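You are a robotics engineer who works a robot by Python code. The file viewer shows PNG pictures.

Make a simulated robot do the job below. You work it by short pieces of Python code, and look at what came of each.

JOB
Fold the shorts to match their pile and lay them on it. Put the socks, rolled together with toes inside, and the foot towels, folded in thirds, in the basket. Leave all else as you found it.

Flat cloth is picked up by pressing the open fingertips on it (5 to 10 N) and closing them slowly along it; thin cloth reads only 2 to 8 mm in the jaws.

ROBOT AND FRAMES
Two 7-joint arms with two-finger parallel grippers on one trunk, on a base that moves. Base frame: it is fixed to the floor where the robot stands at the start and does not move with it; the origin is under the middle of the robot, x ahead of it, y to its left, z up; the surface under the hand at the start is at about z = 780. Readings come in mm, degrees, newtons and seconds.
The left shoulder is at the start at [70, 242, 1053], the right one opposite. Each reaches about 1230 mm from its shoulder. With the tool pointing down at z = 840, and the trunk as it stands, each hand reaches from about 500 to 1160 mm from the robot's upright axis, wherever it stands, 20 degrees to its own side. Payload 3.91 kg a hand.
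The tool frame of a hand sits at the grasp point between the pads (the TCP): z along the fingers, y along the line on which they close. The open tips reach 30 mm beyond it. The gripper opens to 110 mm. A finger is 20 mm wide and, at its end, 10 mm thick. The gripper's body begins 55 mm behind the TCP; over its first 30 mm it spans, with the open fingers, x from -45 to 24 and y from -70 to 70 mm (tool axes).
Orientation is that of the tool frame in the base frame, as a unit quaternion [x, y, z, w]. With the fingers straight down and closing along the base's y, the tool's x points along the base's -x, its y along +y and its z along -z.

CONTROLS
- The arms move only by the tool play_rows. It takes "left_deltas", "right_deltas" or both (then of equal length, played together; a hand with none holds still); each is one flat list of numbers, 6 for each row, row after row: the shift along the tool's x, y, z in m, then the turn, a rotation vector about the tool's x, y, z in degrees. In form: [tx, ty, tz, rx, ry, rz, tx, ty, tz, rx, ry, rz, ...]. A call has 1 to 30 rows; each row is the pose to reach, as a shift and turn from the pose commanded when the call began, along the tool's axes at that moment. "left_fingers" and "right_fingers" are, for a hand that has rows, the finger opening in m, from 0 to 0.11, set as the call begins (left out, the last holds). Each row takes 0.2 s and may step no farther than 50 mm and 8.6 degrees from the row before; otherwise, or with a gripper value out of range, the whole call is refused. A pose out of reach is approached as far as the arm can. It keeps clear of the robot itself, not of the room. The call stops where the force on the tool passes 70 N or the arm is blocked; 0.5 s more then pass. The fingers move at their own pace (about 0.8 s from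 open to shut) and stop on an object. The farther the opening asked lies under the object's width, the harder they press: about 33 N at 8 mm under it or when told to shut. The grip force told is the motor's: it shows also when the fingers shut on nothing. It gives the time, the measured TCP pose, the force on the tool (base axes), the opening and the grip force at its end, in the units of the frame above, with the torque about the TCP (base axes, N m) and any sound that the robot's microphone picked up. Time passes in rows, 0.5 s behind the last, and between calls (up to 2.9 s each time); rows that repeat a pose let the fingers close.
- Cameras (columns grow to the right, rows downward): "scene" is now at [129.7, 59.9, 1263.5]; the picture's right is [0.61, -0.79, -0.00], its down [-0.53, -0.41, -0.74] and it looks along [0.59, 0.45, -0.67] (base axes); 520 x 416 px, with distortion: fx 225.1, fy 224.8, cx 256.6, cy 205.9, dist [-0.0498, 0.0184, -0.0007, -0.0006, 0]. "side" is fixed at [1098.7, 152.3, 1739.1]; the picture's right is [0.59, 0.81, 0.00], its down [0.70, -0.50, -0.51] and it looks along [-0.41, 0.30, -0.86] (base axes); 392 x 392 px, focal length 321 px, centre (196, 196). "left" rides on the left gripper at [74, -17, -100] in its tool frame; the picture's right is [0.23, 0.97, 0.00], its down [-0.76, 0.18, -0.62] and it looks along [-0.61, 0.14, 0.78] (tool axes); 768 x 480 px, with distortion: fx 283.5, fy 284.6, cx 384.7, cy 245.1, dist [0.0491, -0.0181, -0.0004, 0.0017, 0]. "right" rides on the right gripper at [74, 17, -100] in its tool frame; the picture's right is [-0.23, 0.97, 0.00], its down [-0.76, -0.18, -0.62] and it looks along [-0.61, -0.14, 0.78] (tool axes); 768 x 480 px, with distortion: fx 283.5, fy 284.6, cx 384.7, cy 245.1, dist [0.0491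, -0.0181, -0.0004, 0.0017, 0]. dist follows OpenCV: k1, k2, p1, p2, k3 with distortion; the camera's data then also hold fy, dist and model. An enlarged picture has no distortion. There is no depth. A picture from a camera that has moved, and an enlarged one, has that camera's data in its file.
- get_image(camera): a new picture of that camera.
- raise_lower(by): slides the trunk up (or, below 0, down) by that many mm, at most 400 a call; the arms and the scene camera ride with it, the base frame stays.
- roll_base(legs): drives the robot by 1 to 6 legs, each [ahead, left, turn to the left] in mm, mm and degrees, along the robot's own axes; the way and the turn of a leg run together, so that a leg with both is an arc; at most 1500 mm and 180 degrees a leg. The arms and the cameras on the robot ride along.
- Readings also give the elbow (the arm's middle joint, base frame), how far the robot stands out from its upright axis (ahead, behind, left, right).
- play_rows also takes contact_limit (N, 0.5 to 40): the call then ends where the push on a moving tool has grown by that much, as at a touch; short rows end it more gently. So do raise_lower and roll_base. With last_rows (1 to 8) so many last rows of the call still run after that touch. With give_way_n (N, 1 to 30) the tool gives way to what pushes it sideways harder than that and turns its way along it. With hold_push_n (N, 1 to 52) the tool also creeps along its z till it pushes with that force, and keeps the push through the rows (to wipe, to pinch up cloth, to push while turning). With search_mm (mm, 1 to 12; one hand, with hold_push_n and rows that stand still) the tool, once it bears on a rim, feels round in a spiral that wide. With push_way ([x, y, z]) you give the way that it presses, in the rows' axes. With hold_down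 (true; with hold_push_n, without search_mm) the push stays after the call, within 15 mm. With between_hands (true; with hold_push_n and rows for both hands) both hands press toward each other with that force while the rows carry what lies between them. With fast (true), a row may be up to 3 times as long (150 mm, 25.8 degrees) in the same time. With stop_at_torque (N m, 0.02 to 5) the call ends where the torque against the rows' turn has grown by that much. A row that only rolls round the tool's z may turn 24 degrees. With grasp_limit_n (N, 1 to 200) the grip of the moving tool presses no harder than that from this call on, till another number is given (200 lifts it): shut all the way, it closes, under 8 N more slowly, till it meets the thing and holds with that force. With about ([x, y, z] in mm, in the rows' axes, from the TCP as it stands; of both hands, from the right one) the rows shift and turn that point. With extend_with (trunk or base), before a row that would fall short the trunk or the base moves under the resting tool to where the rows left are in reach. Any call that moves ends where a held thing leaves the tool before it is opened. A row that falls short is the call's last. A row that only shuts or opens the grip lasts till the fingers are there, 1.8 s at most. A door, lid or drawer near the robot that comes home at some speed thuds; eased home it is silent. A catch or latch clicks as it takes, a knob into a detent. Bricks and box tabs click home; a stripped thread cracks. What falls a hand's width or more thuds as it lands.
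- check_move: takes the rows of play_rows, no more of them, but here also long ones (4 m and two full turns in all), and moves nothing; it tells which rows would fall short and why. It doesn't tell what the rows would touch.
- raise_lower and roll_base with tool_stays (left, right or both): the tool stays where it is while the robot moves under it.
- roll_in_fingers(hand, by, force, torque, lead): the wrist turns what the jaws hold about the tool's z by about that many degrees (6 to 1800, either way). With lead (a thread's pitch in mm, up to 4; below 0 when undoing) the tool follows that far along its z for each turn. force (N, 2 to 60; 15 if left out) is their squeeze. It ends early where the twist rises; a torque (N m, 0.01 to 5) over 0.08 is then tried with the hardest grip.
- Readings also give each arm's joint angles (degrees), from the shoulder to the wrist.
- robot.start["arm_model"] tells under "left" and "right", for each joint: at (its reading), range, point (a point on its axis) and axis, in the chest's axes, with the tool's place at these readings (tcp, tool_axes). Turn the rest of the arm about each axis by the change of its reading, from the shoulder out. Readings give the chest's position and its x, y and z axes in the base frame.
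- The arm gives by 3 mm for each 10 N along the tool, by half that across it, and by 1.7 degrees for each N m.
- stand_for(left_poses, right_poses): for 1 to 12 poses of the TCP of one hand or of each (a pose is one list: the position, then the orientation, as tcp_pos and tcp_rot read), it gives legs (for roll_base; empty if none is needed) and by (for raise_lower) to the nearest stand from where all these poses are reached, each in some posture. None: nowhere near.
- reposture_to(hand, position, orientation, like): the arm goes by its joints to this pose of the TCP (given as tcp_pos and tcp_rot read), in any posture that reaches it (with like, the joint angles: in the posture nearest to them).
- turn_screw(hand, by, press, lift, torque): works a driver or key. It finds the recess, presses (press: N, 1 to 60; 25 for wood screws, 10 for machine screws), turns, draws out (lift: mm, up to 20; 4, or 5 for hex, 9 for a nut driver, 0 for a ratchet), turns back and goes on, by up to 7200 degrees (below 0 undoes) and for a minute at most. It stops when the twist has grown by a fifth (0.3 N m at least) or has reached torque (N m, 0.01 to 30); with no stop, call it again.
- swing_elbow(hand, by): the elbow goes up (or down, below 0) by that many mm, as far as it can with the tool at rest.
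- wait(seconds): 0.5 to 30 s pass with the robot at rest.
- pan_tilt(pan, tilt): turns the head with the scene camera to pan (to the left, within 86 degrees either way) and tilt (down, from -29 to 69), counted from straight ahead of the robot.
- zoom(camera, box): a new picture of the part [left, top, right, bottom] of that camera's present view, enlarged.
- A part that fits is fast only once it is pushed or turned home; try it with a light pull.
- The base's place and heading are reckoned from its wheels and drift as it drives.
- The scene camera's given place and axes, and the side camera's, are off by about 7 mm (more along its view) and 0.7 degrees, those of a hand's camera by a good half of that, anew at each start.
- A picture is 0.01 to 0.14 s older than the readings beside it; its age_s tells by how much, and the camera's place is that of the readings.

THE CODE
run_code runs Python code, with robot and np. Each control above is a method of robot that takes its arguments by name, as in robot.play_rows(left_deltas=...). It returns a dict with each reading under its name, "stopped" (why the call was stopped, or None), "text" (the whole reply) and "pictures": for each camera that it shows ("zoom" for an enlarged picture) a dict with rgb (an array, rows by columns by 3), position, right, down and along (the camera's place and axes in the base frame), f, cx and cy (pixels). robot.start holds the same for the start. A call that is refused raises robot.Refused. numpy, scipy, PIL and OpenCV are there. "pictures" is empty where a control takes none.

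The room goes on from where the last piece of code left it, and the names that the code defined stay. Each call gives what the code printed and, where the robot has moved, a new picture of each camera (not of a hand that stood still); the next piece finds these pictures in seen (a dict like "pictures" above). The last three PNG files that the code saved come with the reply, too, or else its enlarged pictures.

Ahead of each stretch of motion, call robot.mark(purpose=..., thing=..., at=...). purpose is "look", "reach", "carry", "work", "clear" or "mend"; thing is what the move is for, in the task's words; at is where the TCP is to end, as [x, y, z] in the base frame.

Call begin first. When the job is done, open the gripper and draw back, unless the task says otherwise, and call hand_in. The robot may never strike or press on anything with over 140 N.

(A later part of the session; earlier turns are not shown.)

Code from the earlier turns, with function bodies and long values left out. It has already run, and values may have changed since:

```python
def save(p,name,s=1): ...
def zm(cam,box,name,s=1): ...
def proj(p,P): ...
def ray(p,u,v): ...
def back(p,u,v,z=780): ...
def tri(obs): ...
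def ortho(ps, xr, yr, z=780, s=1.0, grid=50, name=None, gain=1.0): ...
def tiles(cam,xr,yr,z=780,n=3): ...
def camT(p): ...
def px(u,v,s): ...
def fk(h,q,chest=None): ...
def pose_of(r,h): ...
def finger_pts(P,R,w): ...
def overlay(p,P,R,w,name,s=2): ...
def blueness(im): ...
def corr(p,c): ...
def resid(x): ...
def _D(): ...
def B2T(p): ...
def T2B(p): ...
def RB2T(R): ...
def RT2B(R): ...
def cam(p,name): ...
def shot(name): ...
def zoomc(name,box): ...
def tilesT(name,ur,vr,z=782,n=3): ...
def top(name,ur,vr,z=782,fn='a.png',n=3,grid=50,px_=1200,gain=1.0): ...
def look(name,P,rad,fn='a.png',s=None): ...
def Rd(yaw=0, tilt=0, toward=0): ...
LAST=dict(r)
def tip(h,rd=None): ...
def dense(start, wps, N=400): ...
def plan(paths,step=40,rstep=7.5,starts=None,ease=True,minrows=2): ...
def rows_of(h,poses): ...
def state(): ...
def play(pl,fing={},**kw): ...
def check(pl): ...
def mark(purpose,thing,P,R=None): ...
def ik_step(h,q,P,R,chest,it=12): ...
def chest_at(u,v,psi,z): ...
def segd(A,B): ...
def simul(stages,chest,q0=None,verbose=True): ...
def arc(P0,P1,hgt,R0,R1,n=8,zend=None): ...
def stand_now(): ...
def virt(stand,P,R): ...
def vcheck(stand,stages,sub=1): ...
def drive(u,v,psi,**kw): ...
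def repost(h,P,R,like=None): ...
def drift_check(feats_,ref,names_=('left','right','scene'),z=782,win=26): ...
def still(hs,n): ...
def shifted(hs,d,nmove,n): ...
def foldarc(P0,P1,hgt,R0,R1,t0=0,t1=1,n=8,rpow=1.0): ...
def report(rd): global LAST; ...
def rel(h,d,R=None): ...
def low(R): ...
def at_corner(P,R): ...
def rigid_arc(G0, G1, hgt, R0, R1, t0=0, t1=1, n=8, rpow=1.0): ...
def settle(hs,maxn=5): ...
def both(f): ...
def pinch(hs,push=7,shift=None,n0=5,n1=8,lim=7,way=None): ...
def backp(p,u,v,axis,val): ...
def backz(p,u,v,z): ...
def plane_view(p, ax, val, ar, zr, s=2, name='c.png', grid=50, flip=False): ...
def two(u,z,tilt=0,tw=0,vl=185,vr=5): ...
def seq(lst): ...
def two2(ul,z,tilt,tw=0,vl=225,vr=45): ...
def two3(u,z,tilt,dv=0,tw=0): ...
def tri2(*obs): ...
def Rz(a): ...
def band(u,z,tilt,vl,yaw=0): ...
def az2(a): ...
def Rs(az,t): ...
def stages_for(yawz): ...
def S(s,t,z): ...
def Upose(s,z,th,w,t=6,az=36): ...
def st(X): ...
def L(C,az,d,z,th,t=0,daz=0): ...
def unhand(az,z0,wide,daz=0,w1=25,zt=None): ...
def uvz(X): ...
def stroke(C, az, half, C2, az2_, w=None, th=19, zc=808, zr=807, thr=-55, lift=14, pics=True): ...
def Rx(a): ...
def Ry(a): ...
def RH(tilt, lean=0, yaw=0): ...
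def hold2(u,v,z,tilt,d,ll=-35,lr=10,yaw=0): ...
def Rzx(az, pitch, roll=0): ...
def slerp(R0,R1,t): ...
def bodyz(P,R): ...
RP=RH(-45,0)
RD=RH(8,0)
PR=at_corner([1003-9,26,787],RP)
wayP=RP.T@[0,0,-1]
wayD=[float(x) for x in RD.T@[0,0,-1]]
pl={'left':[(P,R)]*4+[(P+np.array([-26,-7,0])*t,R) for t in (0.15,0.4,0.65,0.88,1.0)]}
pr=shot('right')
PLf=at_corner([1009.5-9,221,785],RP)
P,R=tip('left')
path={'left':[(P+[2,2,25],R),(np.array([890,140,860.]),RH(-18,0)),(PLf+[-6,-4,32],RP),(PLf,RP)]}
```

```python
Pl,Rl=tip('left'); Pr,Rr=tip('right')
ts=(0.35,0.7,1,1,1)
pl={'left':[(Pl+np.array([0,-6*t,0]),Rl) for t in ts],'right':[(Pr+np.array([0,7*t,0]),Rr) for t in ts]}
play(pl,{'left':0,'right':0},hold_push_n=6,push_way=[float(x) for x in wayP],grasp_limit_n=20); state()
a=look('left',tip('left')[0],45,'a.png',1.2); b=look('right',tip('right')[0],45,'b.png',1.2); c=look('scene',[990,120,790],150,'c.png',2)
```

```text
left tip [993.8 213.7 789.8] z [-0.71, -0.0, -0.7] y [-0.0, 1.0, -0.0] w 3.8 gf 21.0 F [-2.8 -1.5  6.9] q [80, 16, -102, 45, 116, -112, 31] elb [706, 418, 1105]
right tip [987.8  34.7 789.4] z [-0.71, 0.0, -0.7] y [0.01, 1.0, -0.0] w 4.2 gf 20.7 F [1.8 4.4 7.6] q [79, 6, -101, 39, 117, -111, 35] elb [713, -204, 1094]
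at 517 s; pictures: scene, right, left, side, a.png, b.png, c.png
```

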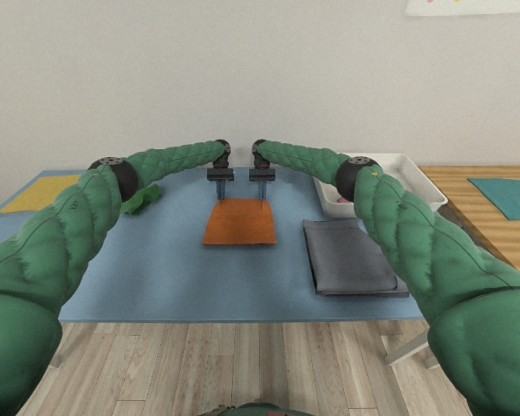

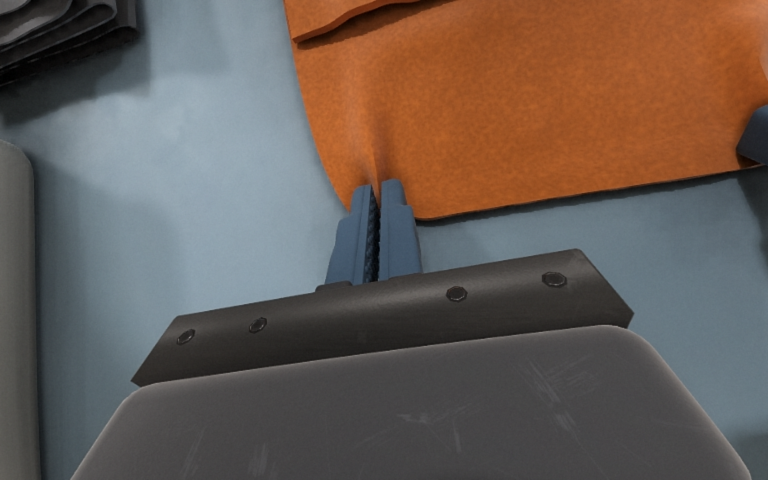

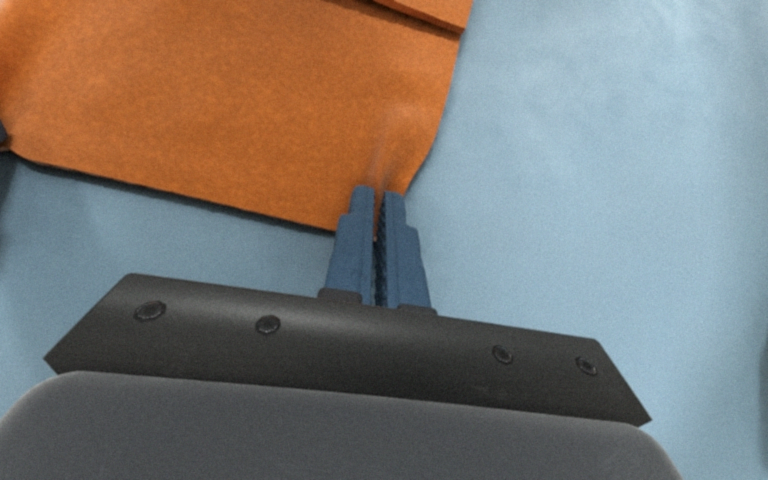

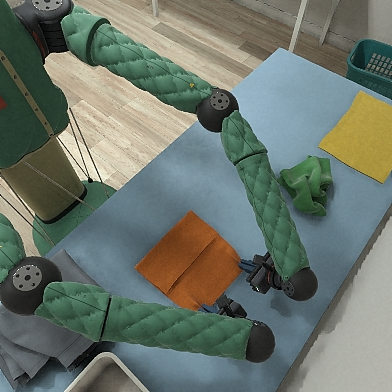

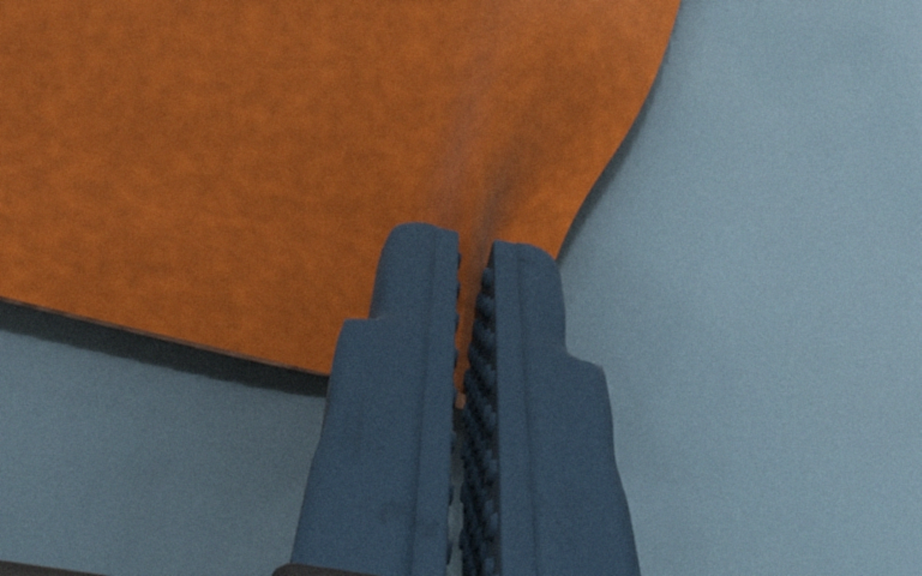

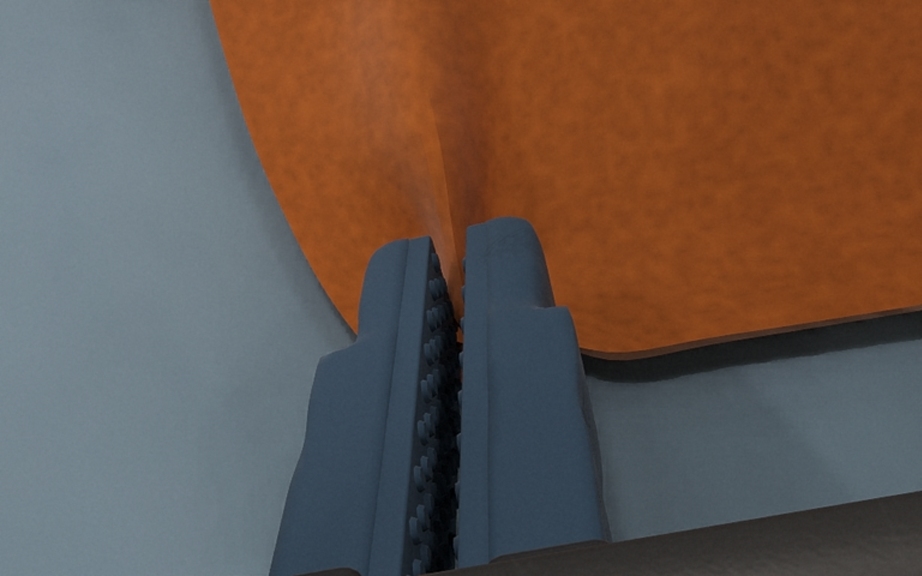

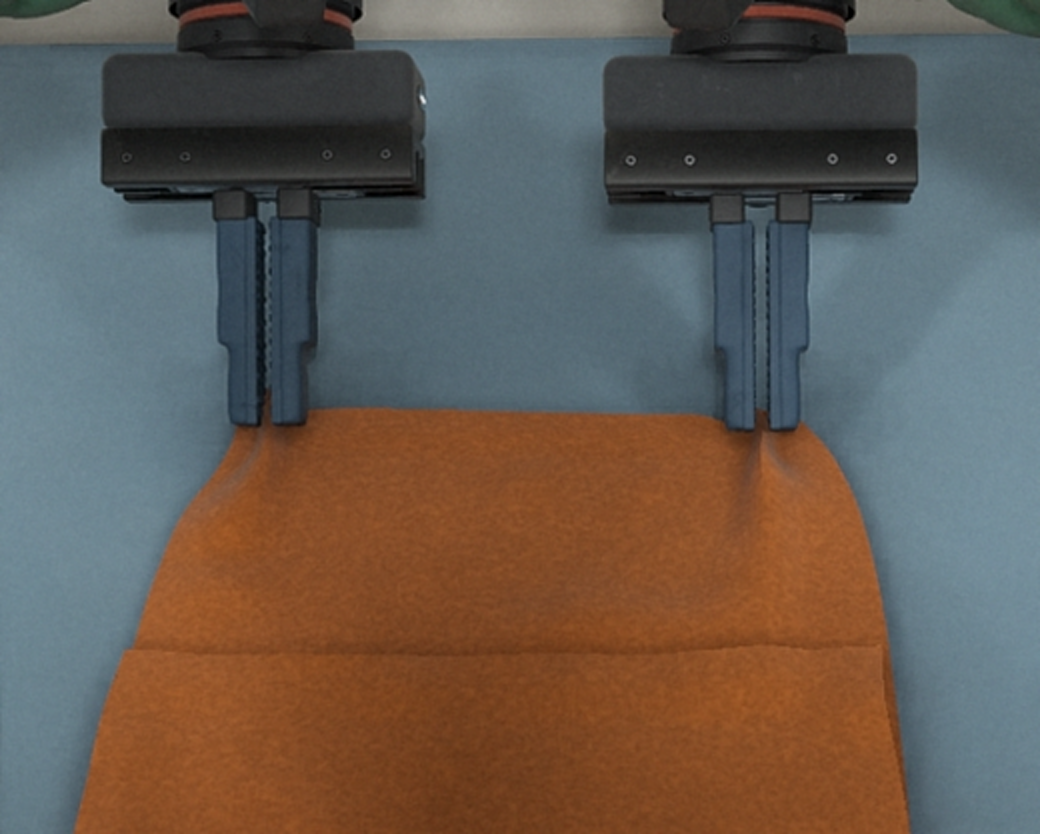

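```python
RE=RH(48,0)
def fold2path(uL,uR,zend=812,hgt=100,ease=3):
    out={}
    for h,ue,sg in (('left',uL,-1),('right',uR,1)):
        P,R=tip(h); G0=P+low(RP); G0[2]=786; G1=np.array([ue,P[1]+sg*ease,zend])
        arc=rigid_arc(G0,G1,hgt,RP,RE,n=10)
        for i,(Q,Rq) in enumerate(arc): Q[1]=P[1]+sg*ease
        out[h]=arc
    return out
path=fold2path(788,794,zend=814,hgt=92)
print([x[0].round().tolist() for x in path['left']])
simul([('fold',path)],chest_at(*stand_now()))
mark('work','orange foot towel',*path['right'][-1])
play(plan(path,step=24,rstep=7)); state()
top('scene',(680,1060),(-60,320),z=793,fn='a.png')
top('side',(680,1060),(-60,320),z=793,fn='b.png')
```

```text
[[988.0, 211.0, 821.0], [972.0, 211.0, 847.0], [947.0, 211.0, 869.0], [917.0, 211.0, 885.0], [884.0, 211.0, 892.0], [852.0, 211.0, 890.0], [822.0, 211.0, 879.0], [800.0, 211.0, 860.0], [785.0, 211.0, 835.0], [781.0, 211.0, 807.0]]
fold rows 14 err {'left': 0, 'right': 0} gap 173 elbz 938 {'left': [43, 49, -71, 130, 9, -82, 77], 'right': [59, 34, -89, 124, 12, -90, 88]}
left tip [779.8 211.8 804.5] z [0.74, -0.01, -0.67] y [0.01, 1.0, -0.0] w 3.8 gf 20.0 F [ 2.1 -2.3  0.6] q [81, 48, -114, 131, 14, -77, 103] elb [568, 681, 1129]
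right tip [786.4  35.6 803.2] z [0.74, 0.01, -0.67] y [-0.01, 1.0, 0.0] w 4.0 gf 20.4 F [-1.   2.1  0.1] q [87, 29, -119, 126, 21, -83, 114] elb [667, -421, 1159]
a.png scale 2.632
b.png scale 2.632
at 520 s; pictures: scene, right, left, side, a.png, b.png
```

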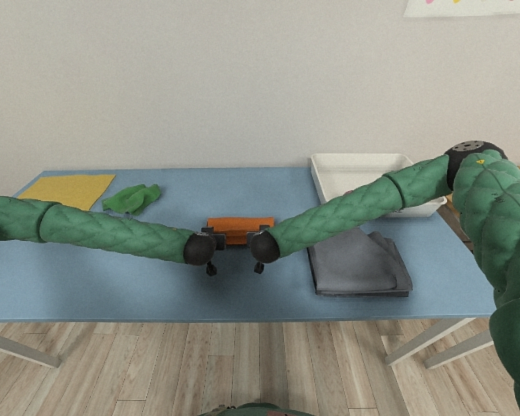

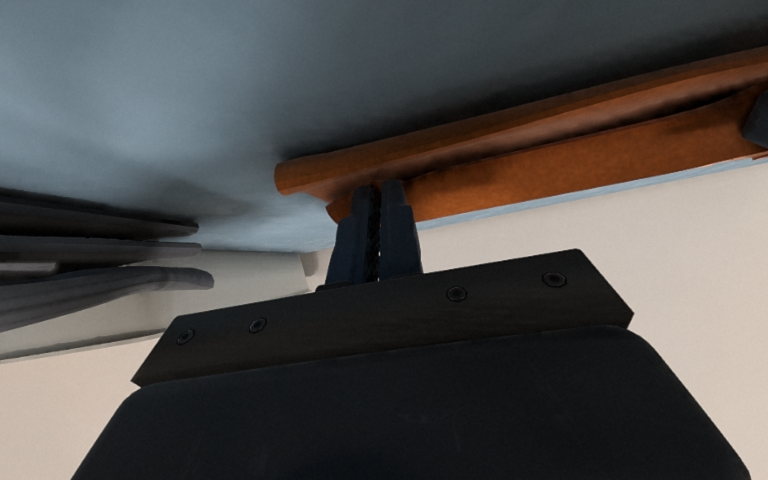

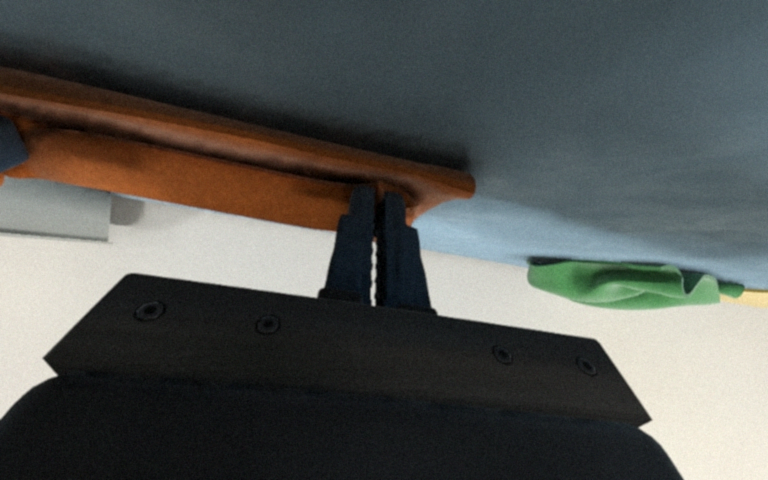

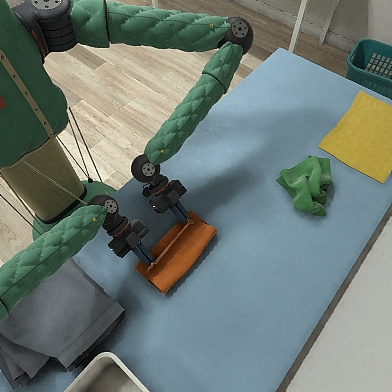

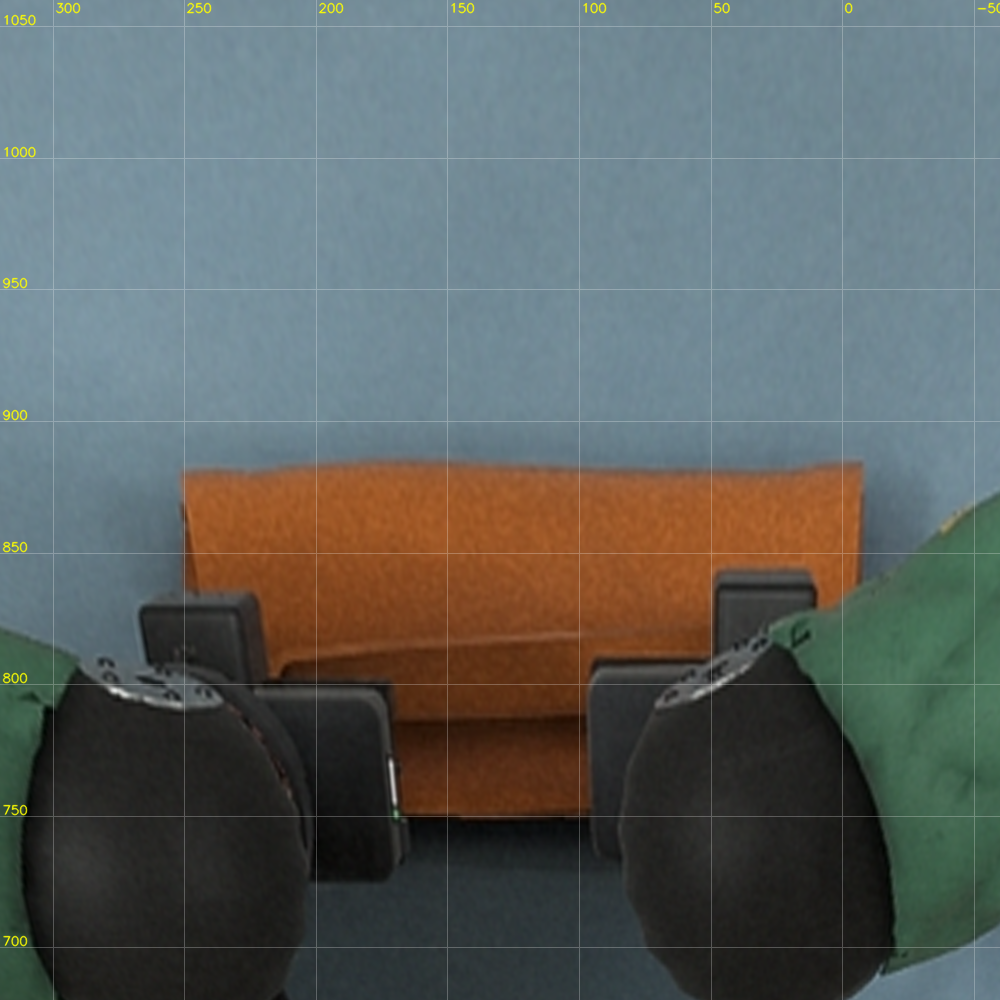

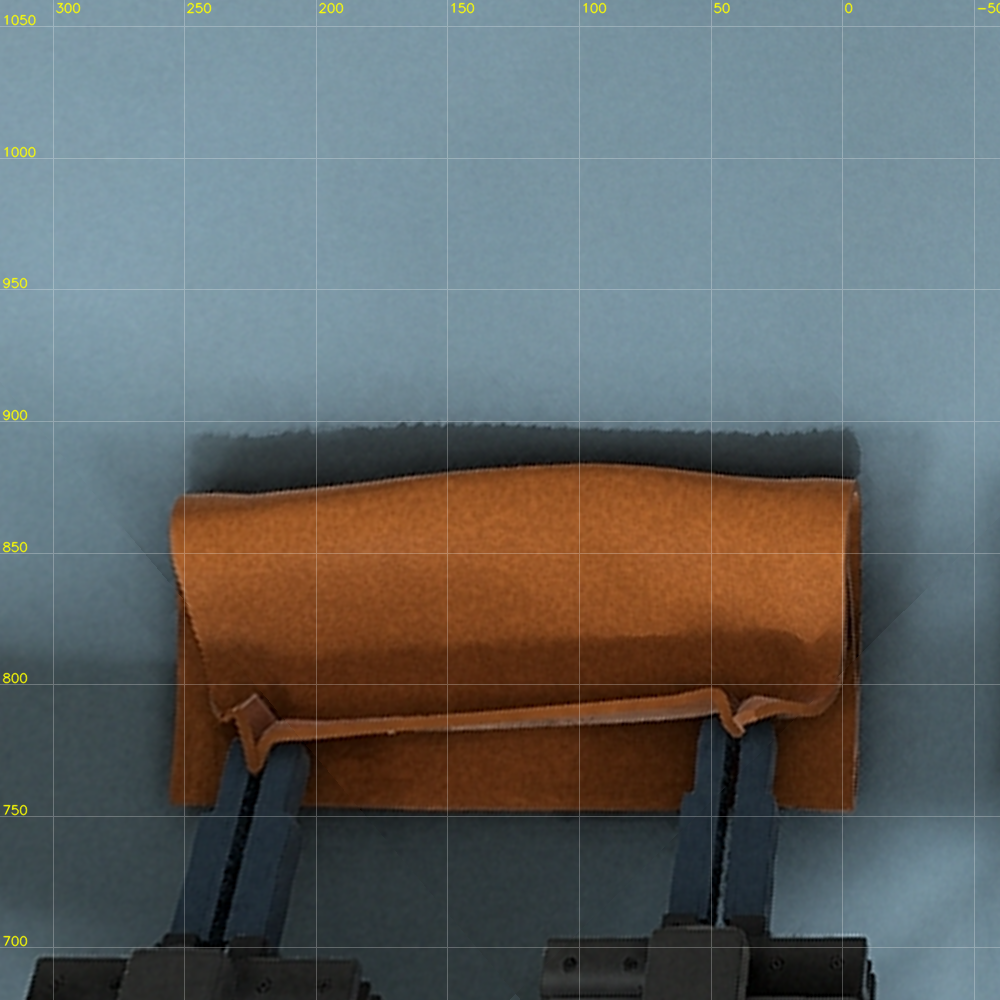

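```python
print([j['range'] for j in robot.start['arm_model']['left']['joints']] if 'joints' in robot.start['arm_model']['left'] else robot.start['arm_model']['left'].keys())
print(LAST.get('stands out'), [k for k in LAST.keys()])
for yl,yr in ((-90,90),(-90,-90),(90,-90)):
    RCl,RCr=Rd(yl),Rd(yr)
    Pl,Pr=tip('left')[0],tip('right')[0]
    path={'left':[(Pl+[-30,2,4],RE),(Pl+[-50,8,40],RE),(np.array([790,228,885.]),slerp(RE,RCl,0.7)),(np.array([815,228,850.]),RCl)],
          'right':[(Pr+[-30,-2,4],RE),(Pr+[-50,-8,40],RE),(np.array([790,20,885.]),slerp(RE,RCr,0.7)),(np.array([815,20,850.]),RCr)]}
    print(yl,yr); q=simul([('go',path),('down',{'left':[(np.array([815,228,790.]),RCl)],'right':[(np.array([815,20,790.]),RCr)]})],chest_at(*stand_now()))
    s=stand_now()
    simul([('bk',{'left':[(np.array([900,50,930.]),RCl),(np.array([1130,-423+330,900.]),RCl),(np.array([1130,-423+330,795.]),RCl)],'right':[(np.array([900,-158,930.]),RCr),(np.array([1130,-629+330,900.]),RCr),(np.array([1130,-629+330,795.]),RCr)]})],chest_at(170,-300+330,0,s[3]),q0=q)
```

```text
dict_keys(['at', 'range', 'point', 'axis', 'slides', 'tcp', 'tool_axes'])
[680.0, 270.0, 720.0, 570.0] ['stopped', 'text', 'clock', 'left_tcp_pos', 'left_tcp_rot', 'left_force', 'left_wrist_torque', 'left_gripper_width', 'left_gripper_force', 'left_joint angles', 'left_elbow', 'right_tcp_pos', 'right_tcp_rot', 'right_force', 'right_wrist_torque', 'right_gripper_width', 'right_gripper_force', 'right_joint angles', 'right_elbow', 'trunk travel left (down, up)', 'robot x, y, heading', 'stands out', 'chest position', 'chest axes', 'head pan, tilt', 'pictures', "left joints allow a turn about the tool's z of", "right joints allow a turn about the tool's z of", 'left_mean force', 'right_mean force', 'left hand out of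 reach, approached as far as the arm can', 'right_still pressing with']
-90 90
go rows 17 err {'left': 0, 'right': 0} gap 179 elbz 1126 {'left': [100, 42, -119, 111, 90, -67, -22], 'right': [103, 26, -122, 107, 95, -62, -14]}
down rows 3 err {'left': 0, 'right': 0} gap 208 elbz 1231 {'left': [95, 41, -119, 109, 85, -64, -22], 'right': [98, 26, -123, 105, 90, -60, -13]}
bk rows 16 err {'left': 0, 'right': 0} gap 206 elbz 1173 {'left': [88, -1, -115, 48, 106, -70, -43], 'right': [94, 33, -122, 66, 106, -65, -62]}
-90 -90
go rows 17 err {'left': 0, 'right': 0} gap 179 elbz 1034 {'left': [100, 42, -119, 111, 90, -67, -22], 'right': [68, 32, -78, 107, 72, -95, 162]}
down rows 3 err {'left': 0, 'right': 0} gap 208 elbz 998 {'left': [95, 41, -119, 109, 85, -64, -22], 'right': [63, 32, -79, 105, 68, -93, 161]}
bk rows 16 err {'left': 0, 'right': 0} gap 206 elbz 1012 {'left': [88, -1, -115, 48, 106, -70, -43], 'right': [72, 37, -80, 66, 77, -84, 119]}
90 -90
go rows 17 err {'left': 0, 'right': 0} gap 130 elbz 1034 {'left': [73, 46, -84, 111, 77, -88, 155], 'right': [68, 32, -78, 107, 72, -95, 162]}
down rows 3 err {'left': 0, 'right': 0} gap 208 elbz 998 {'left': [68, 46, -85, 109, 73, -85, 154], 'right': [63, 32, -79, 105, 68, -93, 161]}
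bk rows 16 err {'left': 0, 'right': 0} gap 206 elbz 1012 {'left': [76, 1, -86, 48, 77, -84, 137], 'right': [72, 37, -80, 66, 77, -84, 119]}
at 520 s; pictures: none, as the robot has not moved
```

```python
RCl,RCr=Rd(-90),Rd(90)
Pl,Pr=tip('left')[0],tip('right')[0]
path={'left':[(Pl+[-10,3,1],RE),(Pl+[-36,8,8],RE),(Pl+[-42,12,50],slerp(RE,RCl,0.25)),(np.array([785,228,885.]),slerp(RE,RCl,0.7)),(np.array([815,226,850.]),RCl)],
      'right':[(Pr+[-10,-3,1],RE),(Pr+[-36,-8,8],RE),(Pr+[-42,-12,50],slerp(RE,RCr,0.25)),(np.array([785,20,885.]),slerp(RE,RCr,0.7)),(np.array([815,22,850.]),RCr)]}
pl=plan(path,step=24,rstep=8.2); print(len(pl['left']))
mark('clear','orange foot towel',*path['right'][1])
play({h:pl[h][:4] for h in pl},{'left':26,'right':26},grasp_limit_n=200)
mark('reach','orange foot towel',*path['right'][-1])
play({h:pl[h][4:] for h in pl},{'left':66,'right':66}); state()
top('scene',(680,960),(-60,320),z=795,fn='a.png')
top('side',(680,960),(-60,320),z=795,fn='b.png')
```

```text
15
left tip [815.2 225.8 849.4] z [-0.0, -0.0, -1.0] y [1.0, -0.0, -0.0] w 65.7 gf 0.2 F [ 0.2  0.5 -0.3] q [105, 41, -124, 113, 91, -64, -21] elb [608, 631, 1296]
right tip [815.5  22.3 849.4] z [-0.01, 0.0, -1.0] y [-1.0, -0.0, 0.01] w 66.1 gf 0.1 F [-0.1 -0.2 -0.2] q [108, 25, -126, 109, 97, -58, -14] elb [668, -386, 1335]
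a.png scale 3.158
b.png scale 3.158
at 525 s; pictures: scene, right, left, side, a.png, b.png
```

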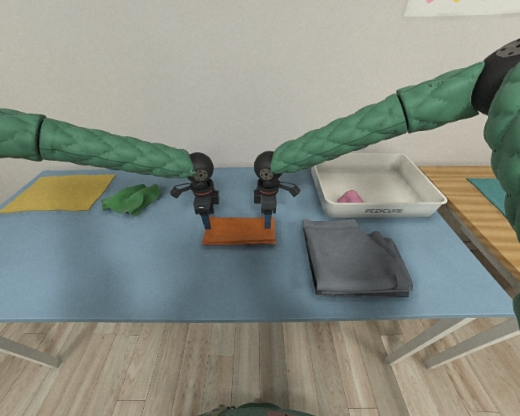

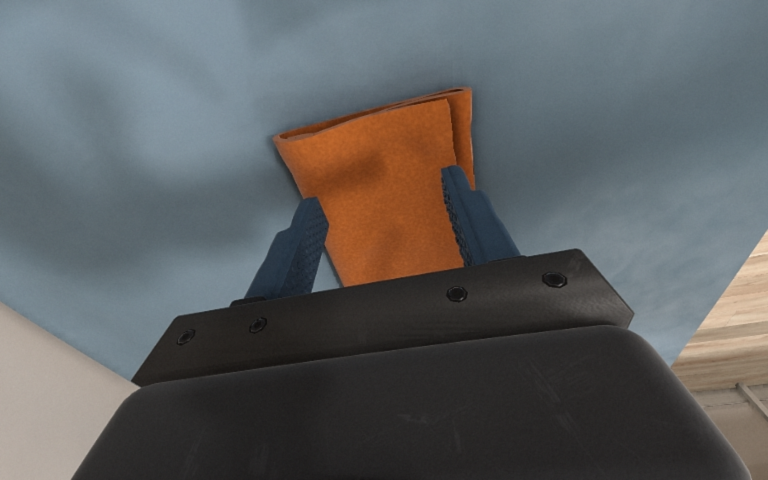

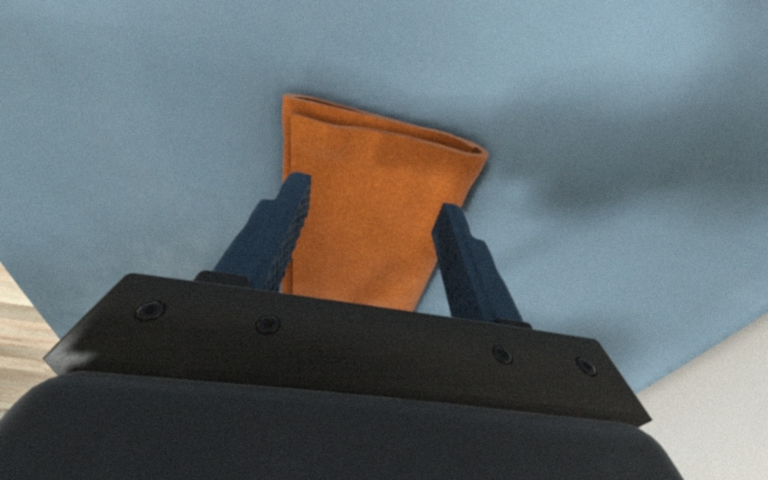

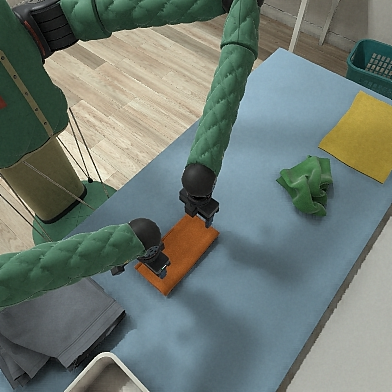

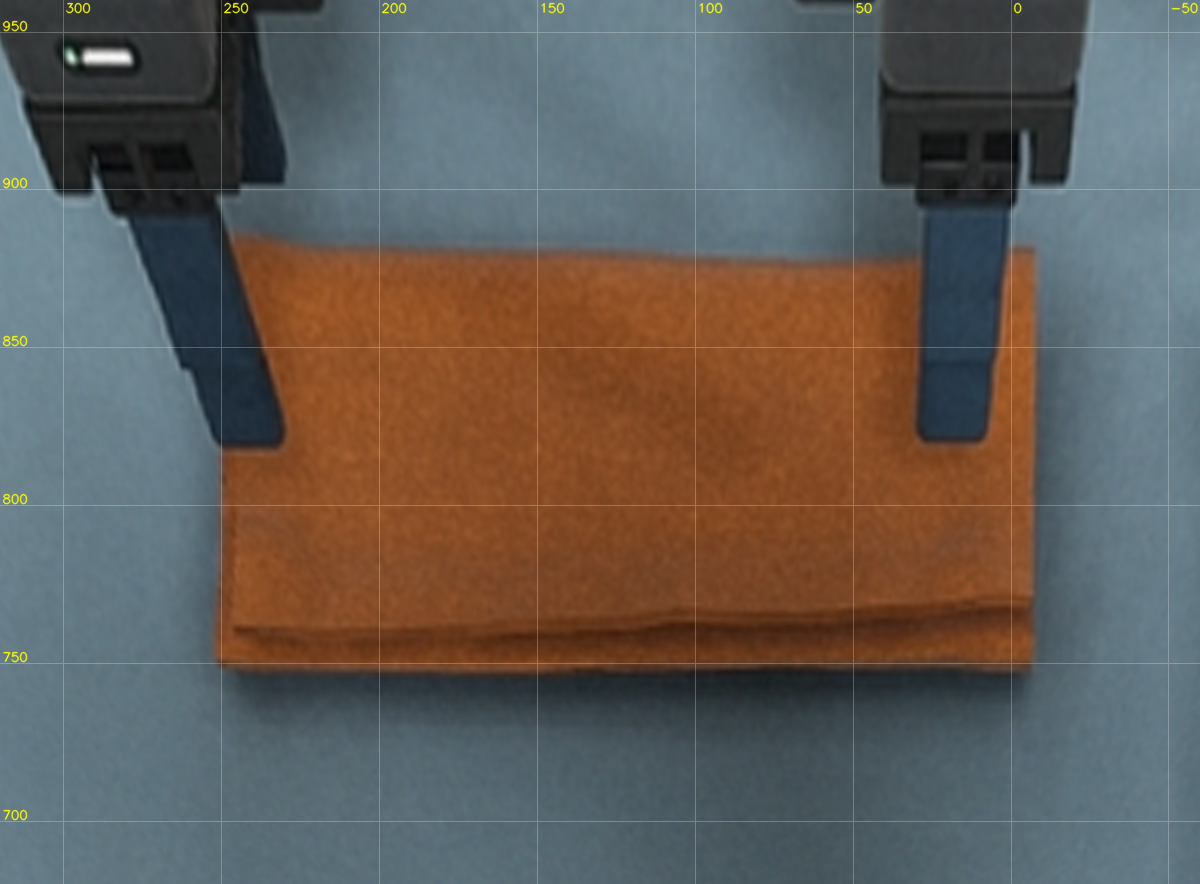

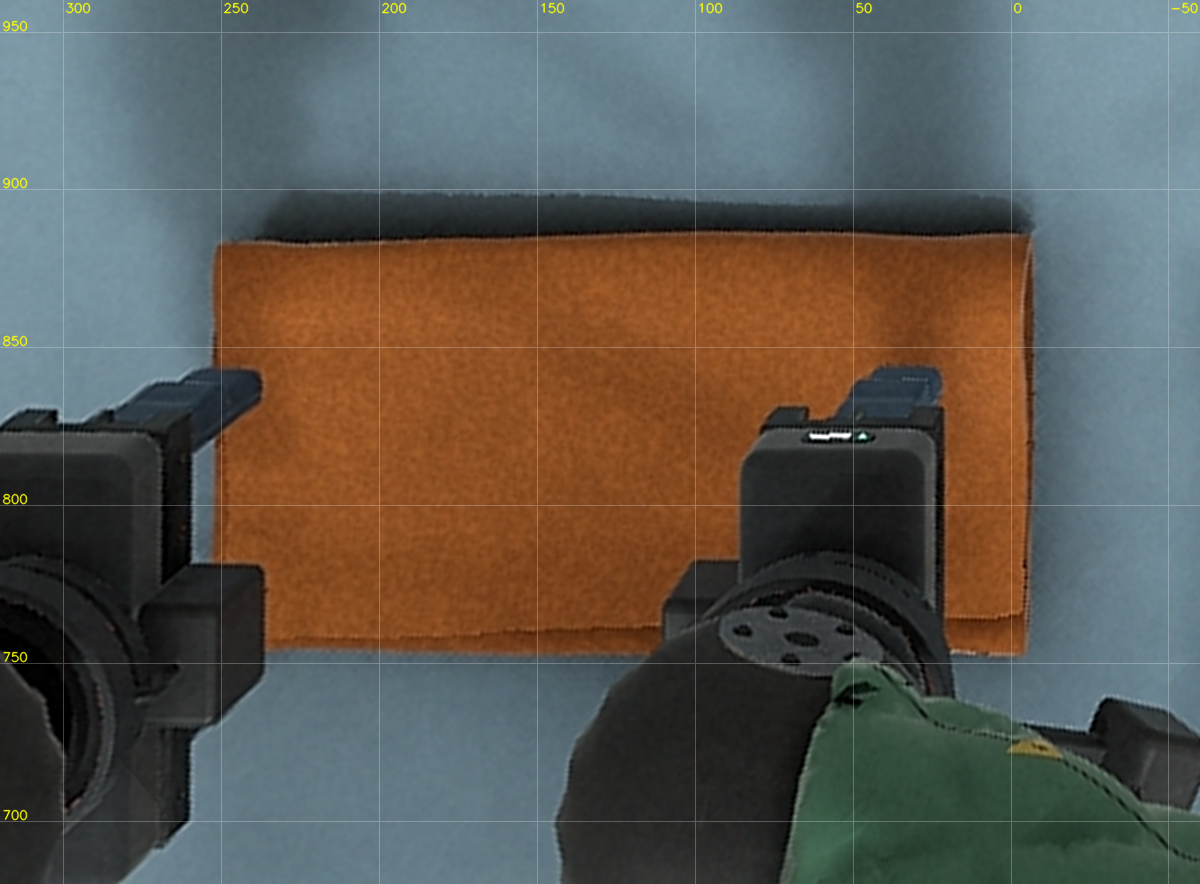

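```python
path={'left':[(np.array([819,217,796.]),RCl)],'right':[(np.array([819,29,796.]),RCr)]}
mark('reach','orange foot towel',*path['right'][-1])
play(plan(path,step=22))
H=['left','right']
play(still(H,5),hold_push_n=7); state()
play(still(H,15),{'left':0,'right':0},hold_push_n=7,grasp_limit_n=7); state()
```

```text
left tip [818.7 217.1 791. ] z [-0.0, -0.0, -1.0] y [1.0, 0.0, -0.0] w 65.5 gf 0.1 F [0.5 0.9 4.9] q [101, 38, -125, 110, 88, -60, -19] elb [628, 613, 1266]
right tip [818.6  29.2 789.9] z [0.0, 0.0, -1.0] y [-1.0, -0.0, -0.0] w 66.0 gf 0.1 F [ 0.2 -0.1  5.7] q [101, 24, -125, 106, 91, -58, -12] elb [682, -380, 1278]
left tip [819.1 217.  790.2] z [-0.0, -0.0, -1.0] y [1.0, 0.0, -0.0] w 24.4 gf 4.5 F [-0.1 -1.   6.9] q [100, 38, -125, 110, 87, -60, -19] elb [628, 613, 1264]
right tip [818.6  29.7 789.4] z [0.01, 0.0, -1.0] y [-1.0, -0.0, -0.01] w 23.1 gf 4.2 F [-0.9 -0.4  6.5] q [101, 24, -125, 106, 91, -58, -12] elb [682, -380, 1276]
at 534 s; pictures: scene, right, left, side
```

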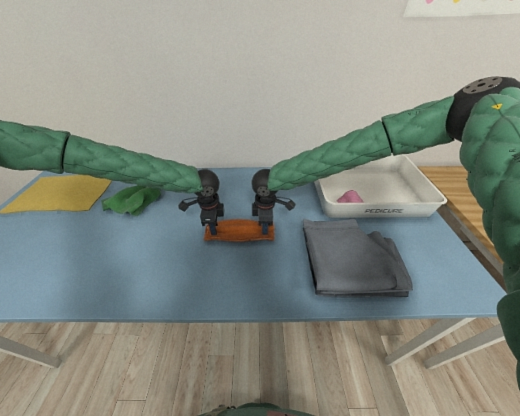

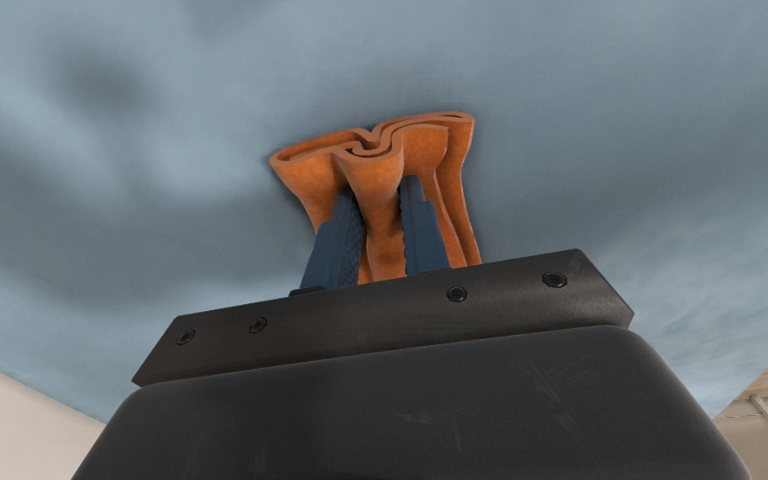

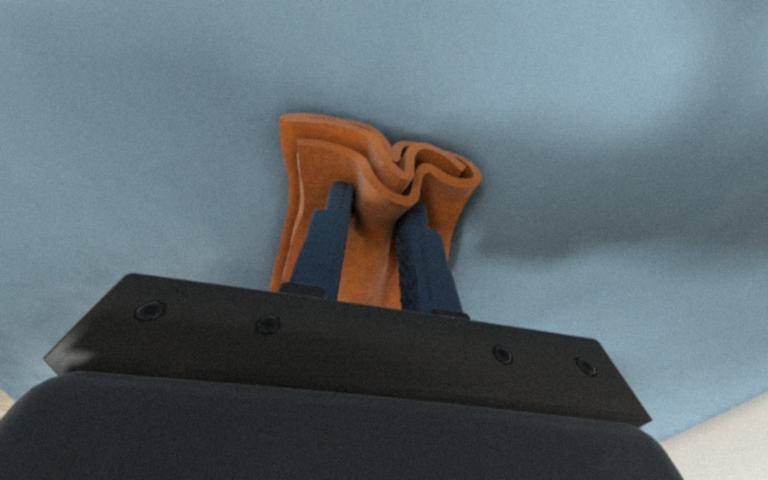

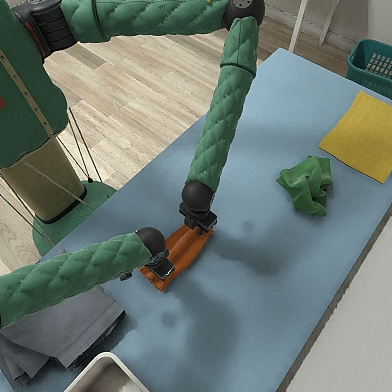

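```python
play(still(H,3),{'left':0,'right':0},hold_push_n=5,grasp_limit_n=15); state()
def car(u,v,z,d=188): return {'left':(np.array([u,v+d/2,z],float),RCl),'right':(np.array([u,v-d/2,z],float),RCr)}
path=seq([car(819,123,830),car(850,90,915),car(950,-60,945),car(1010,-160,945)])
simul([('carry',path)],chest_at(*stand_now()))
mark('carry','orange foot towel',np.array([1140,-615,795.]),RCr)
play(plan(path,step=34)); state()
c=look('scene',[1010,-160,930],190,'a.png',2)
```

```text
left tip [819.2 216.8 790.6] z [0.0, 0.0, -1.0] y [1.0, 0.0, 0.0] w 16.9 gf 14.2 F [ 0.2 -0.8  6.3] q [100, 38, -125, 110, 87, -61, -19] elb [628, 613, 1264]
right tip [818.5  29.9 790.5] z [0.0, 0.0, -1.0] y [-1.0, -0.0, -0.0] w 17.2 gf 10.5 F [-0.4  0.2  4.8] q [100, 24, -124, 106, 91, -58, -12] elb [682, -381, 1276]
carry rows 12 err {'left': 0, 'right': 0} gap 188 elbz 1282 {'left': [104, 5, -119, 68, 115, -70, -34], 'right': [107, 39, -123, 83, 107, -71, -54]}
left tip [1010.2  -66.   941.8] z [-0.0, 0.0, -1.0] y [1.0, -0.0, -0.0] w 15.8 gf 14.4 F [ 0.2 -0.7 -0.9] q [101, 8, -112, 71, 107, -74, -31] elb [720, 336, 1294]
right tip [1010.9 -254.7  943.3] z [0.0, -0.0, -1.0] y [-1.0, -0.0, -0.0] w 13.7 gf 14.7 F [ 0.1  0.5 -0.7] q [108, 41, -121, 85, 105, -72, -52] elb [595, -516, 1315]
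at 540 s; pictures: scene, right, left, side, a.png
```

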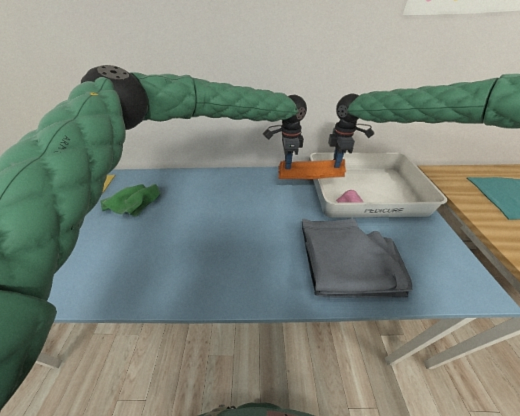

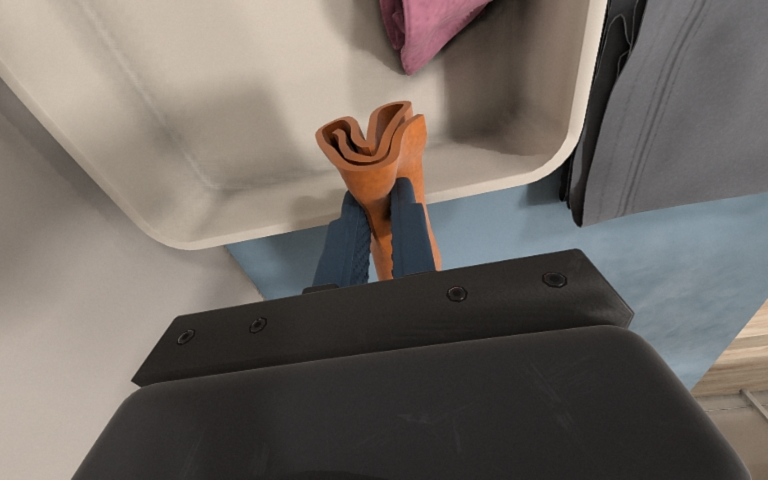

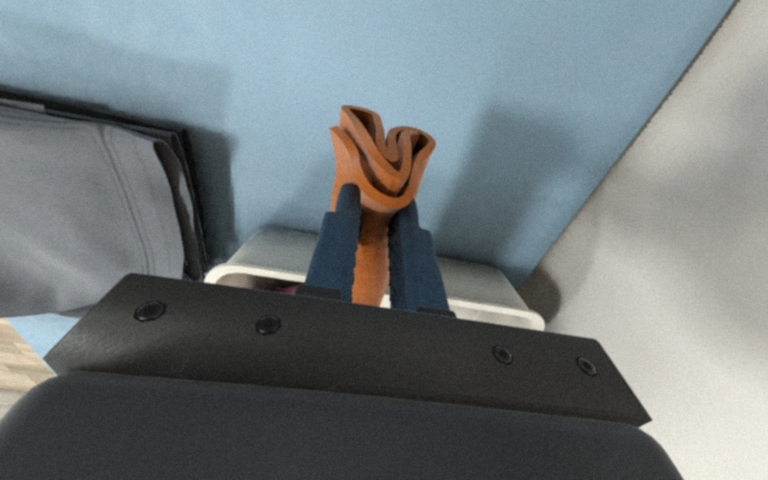

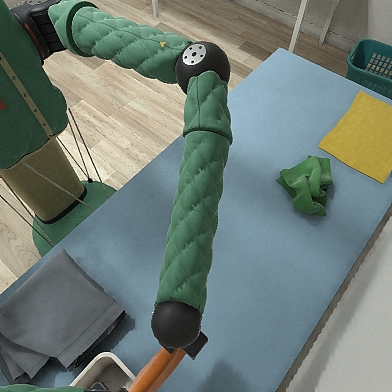

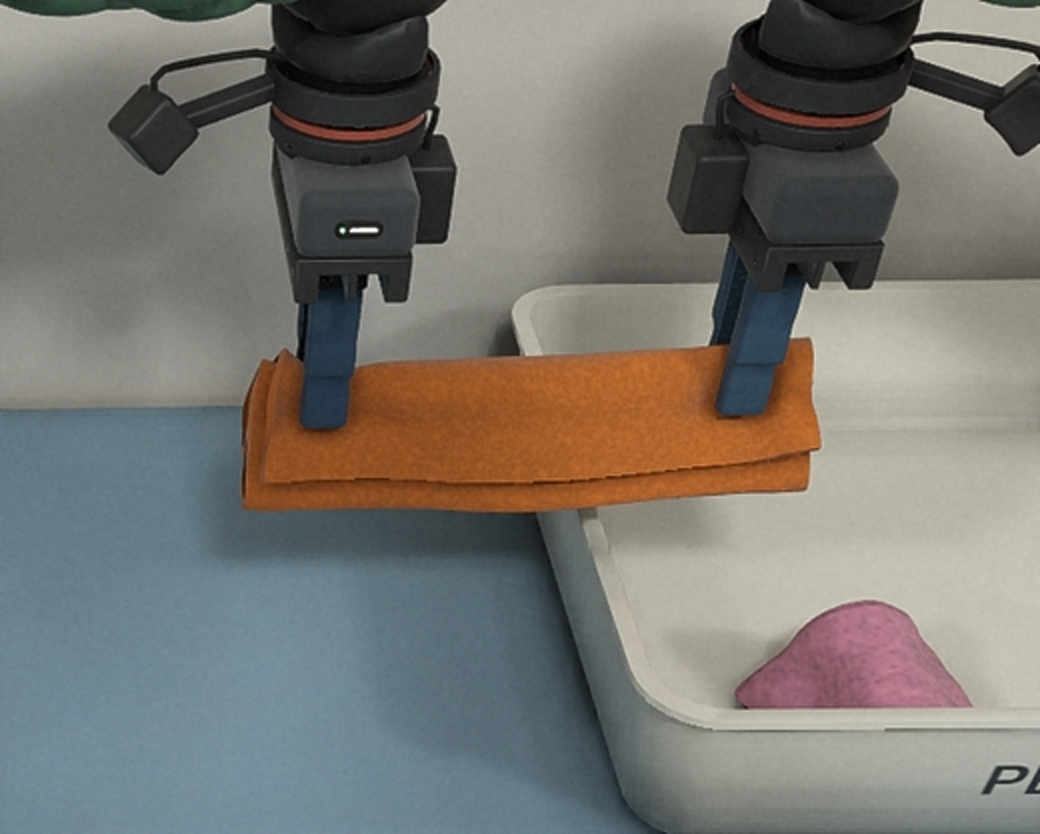

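```python
mark('carry','orange foot towel',np.array([1140,-615,795.]),RCr)
drive(170,-300,0); state()
top('scene',(820,1300),(-740,-160),z=860,fn='a.png')
top('right',(820,1300),(-740,-160),z=860,fn='b.png')
top('right',(820,1300),(-740,-160),z=787,fn='c.png')
```

```text
stand [ 173.1 -300.     0.3 1203.6]
left tip [1071.1 -414.1  942.2] z [-0.0, 0.0, -1.0] y [1.0, 0.01, -0.0] w 15.8 gf 14.9 F [-0.1 -0.7 -0.6] q [101, 8, -112, 71, 107, -74, -31] elb [775, -16, 1295]
right tip [1073.9 -602.7  944. ] z [0.0, -0.01, -1.0] y [-1.0, -0.01, -0.0] w 13.7 gf 14.1 F [ 0.   0.6 -0.4] q [108, 41, -121, 85, 105, -72, -52] elb [663, -870, 1316]
a.png scale 2.069
b.png scale 2.069
c.png scale 2.069
at 543 s; pictures: scene, right, left, side, a.png, b.png, c.png
```

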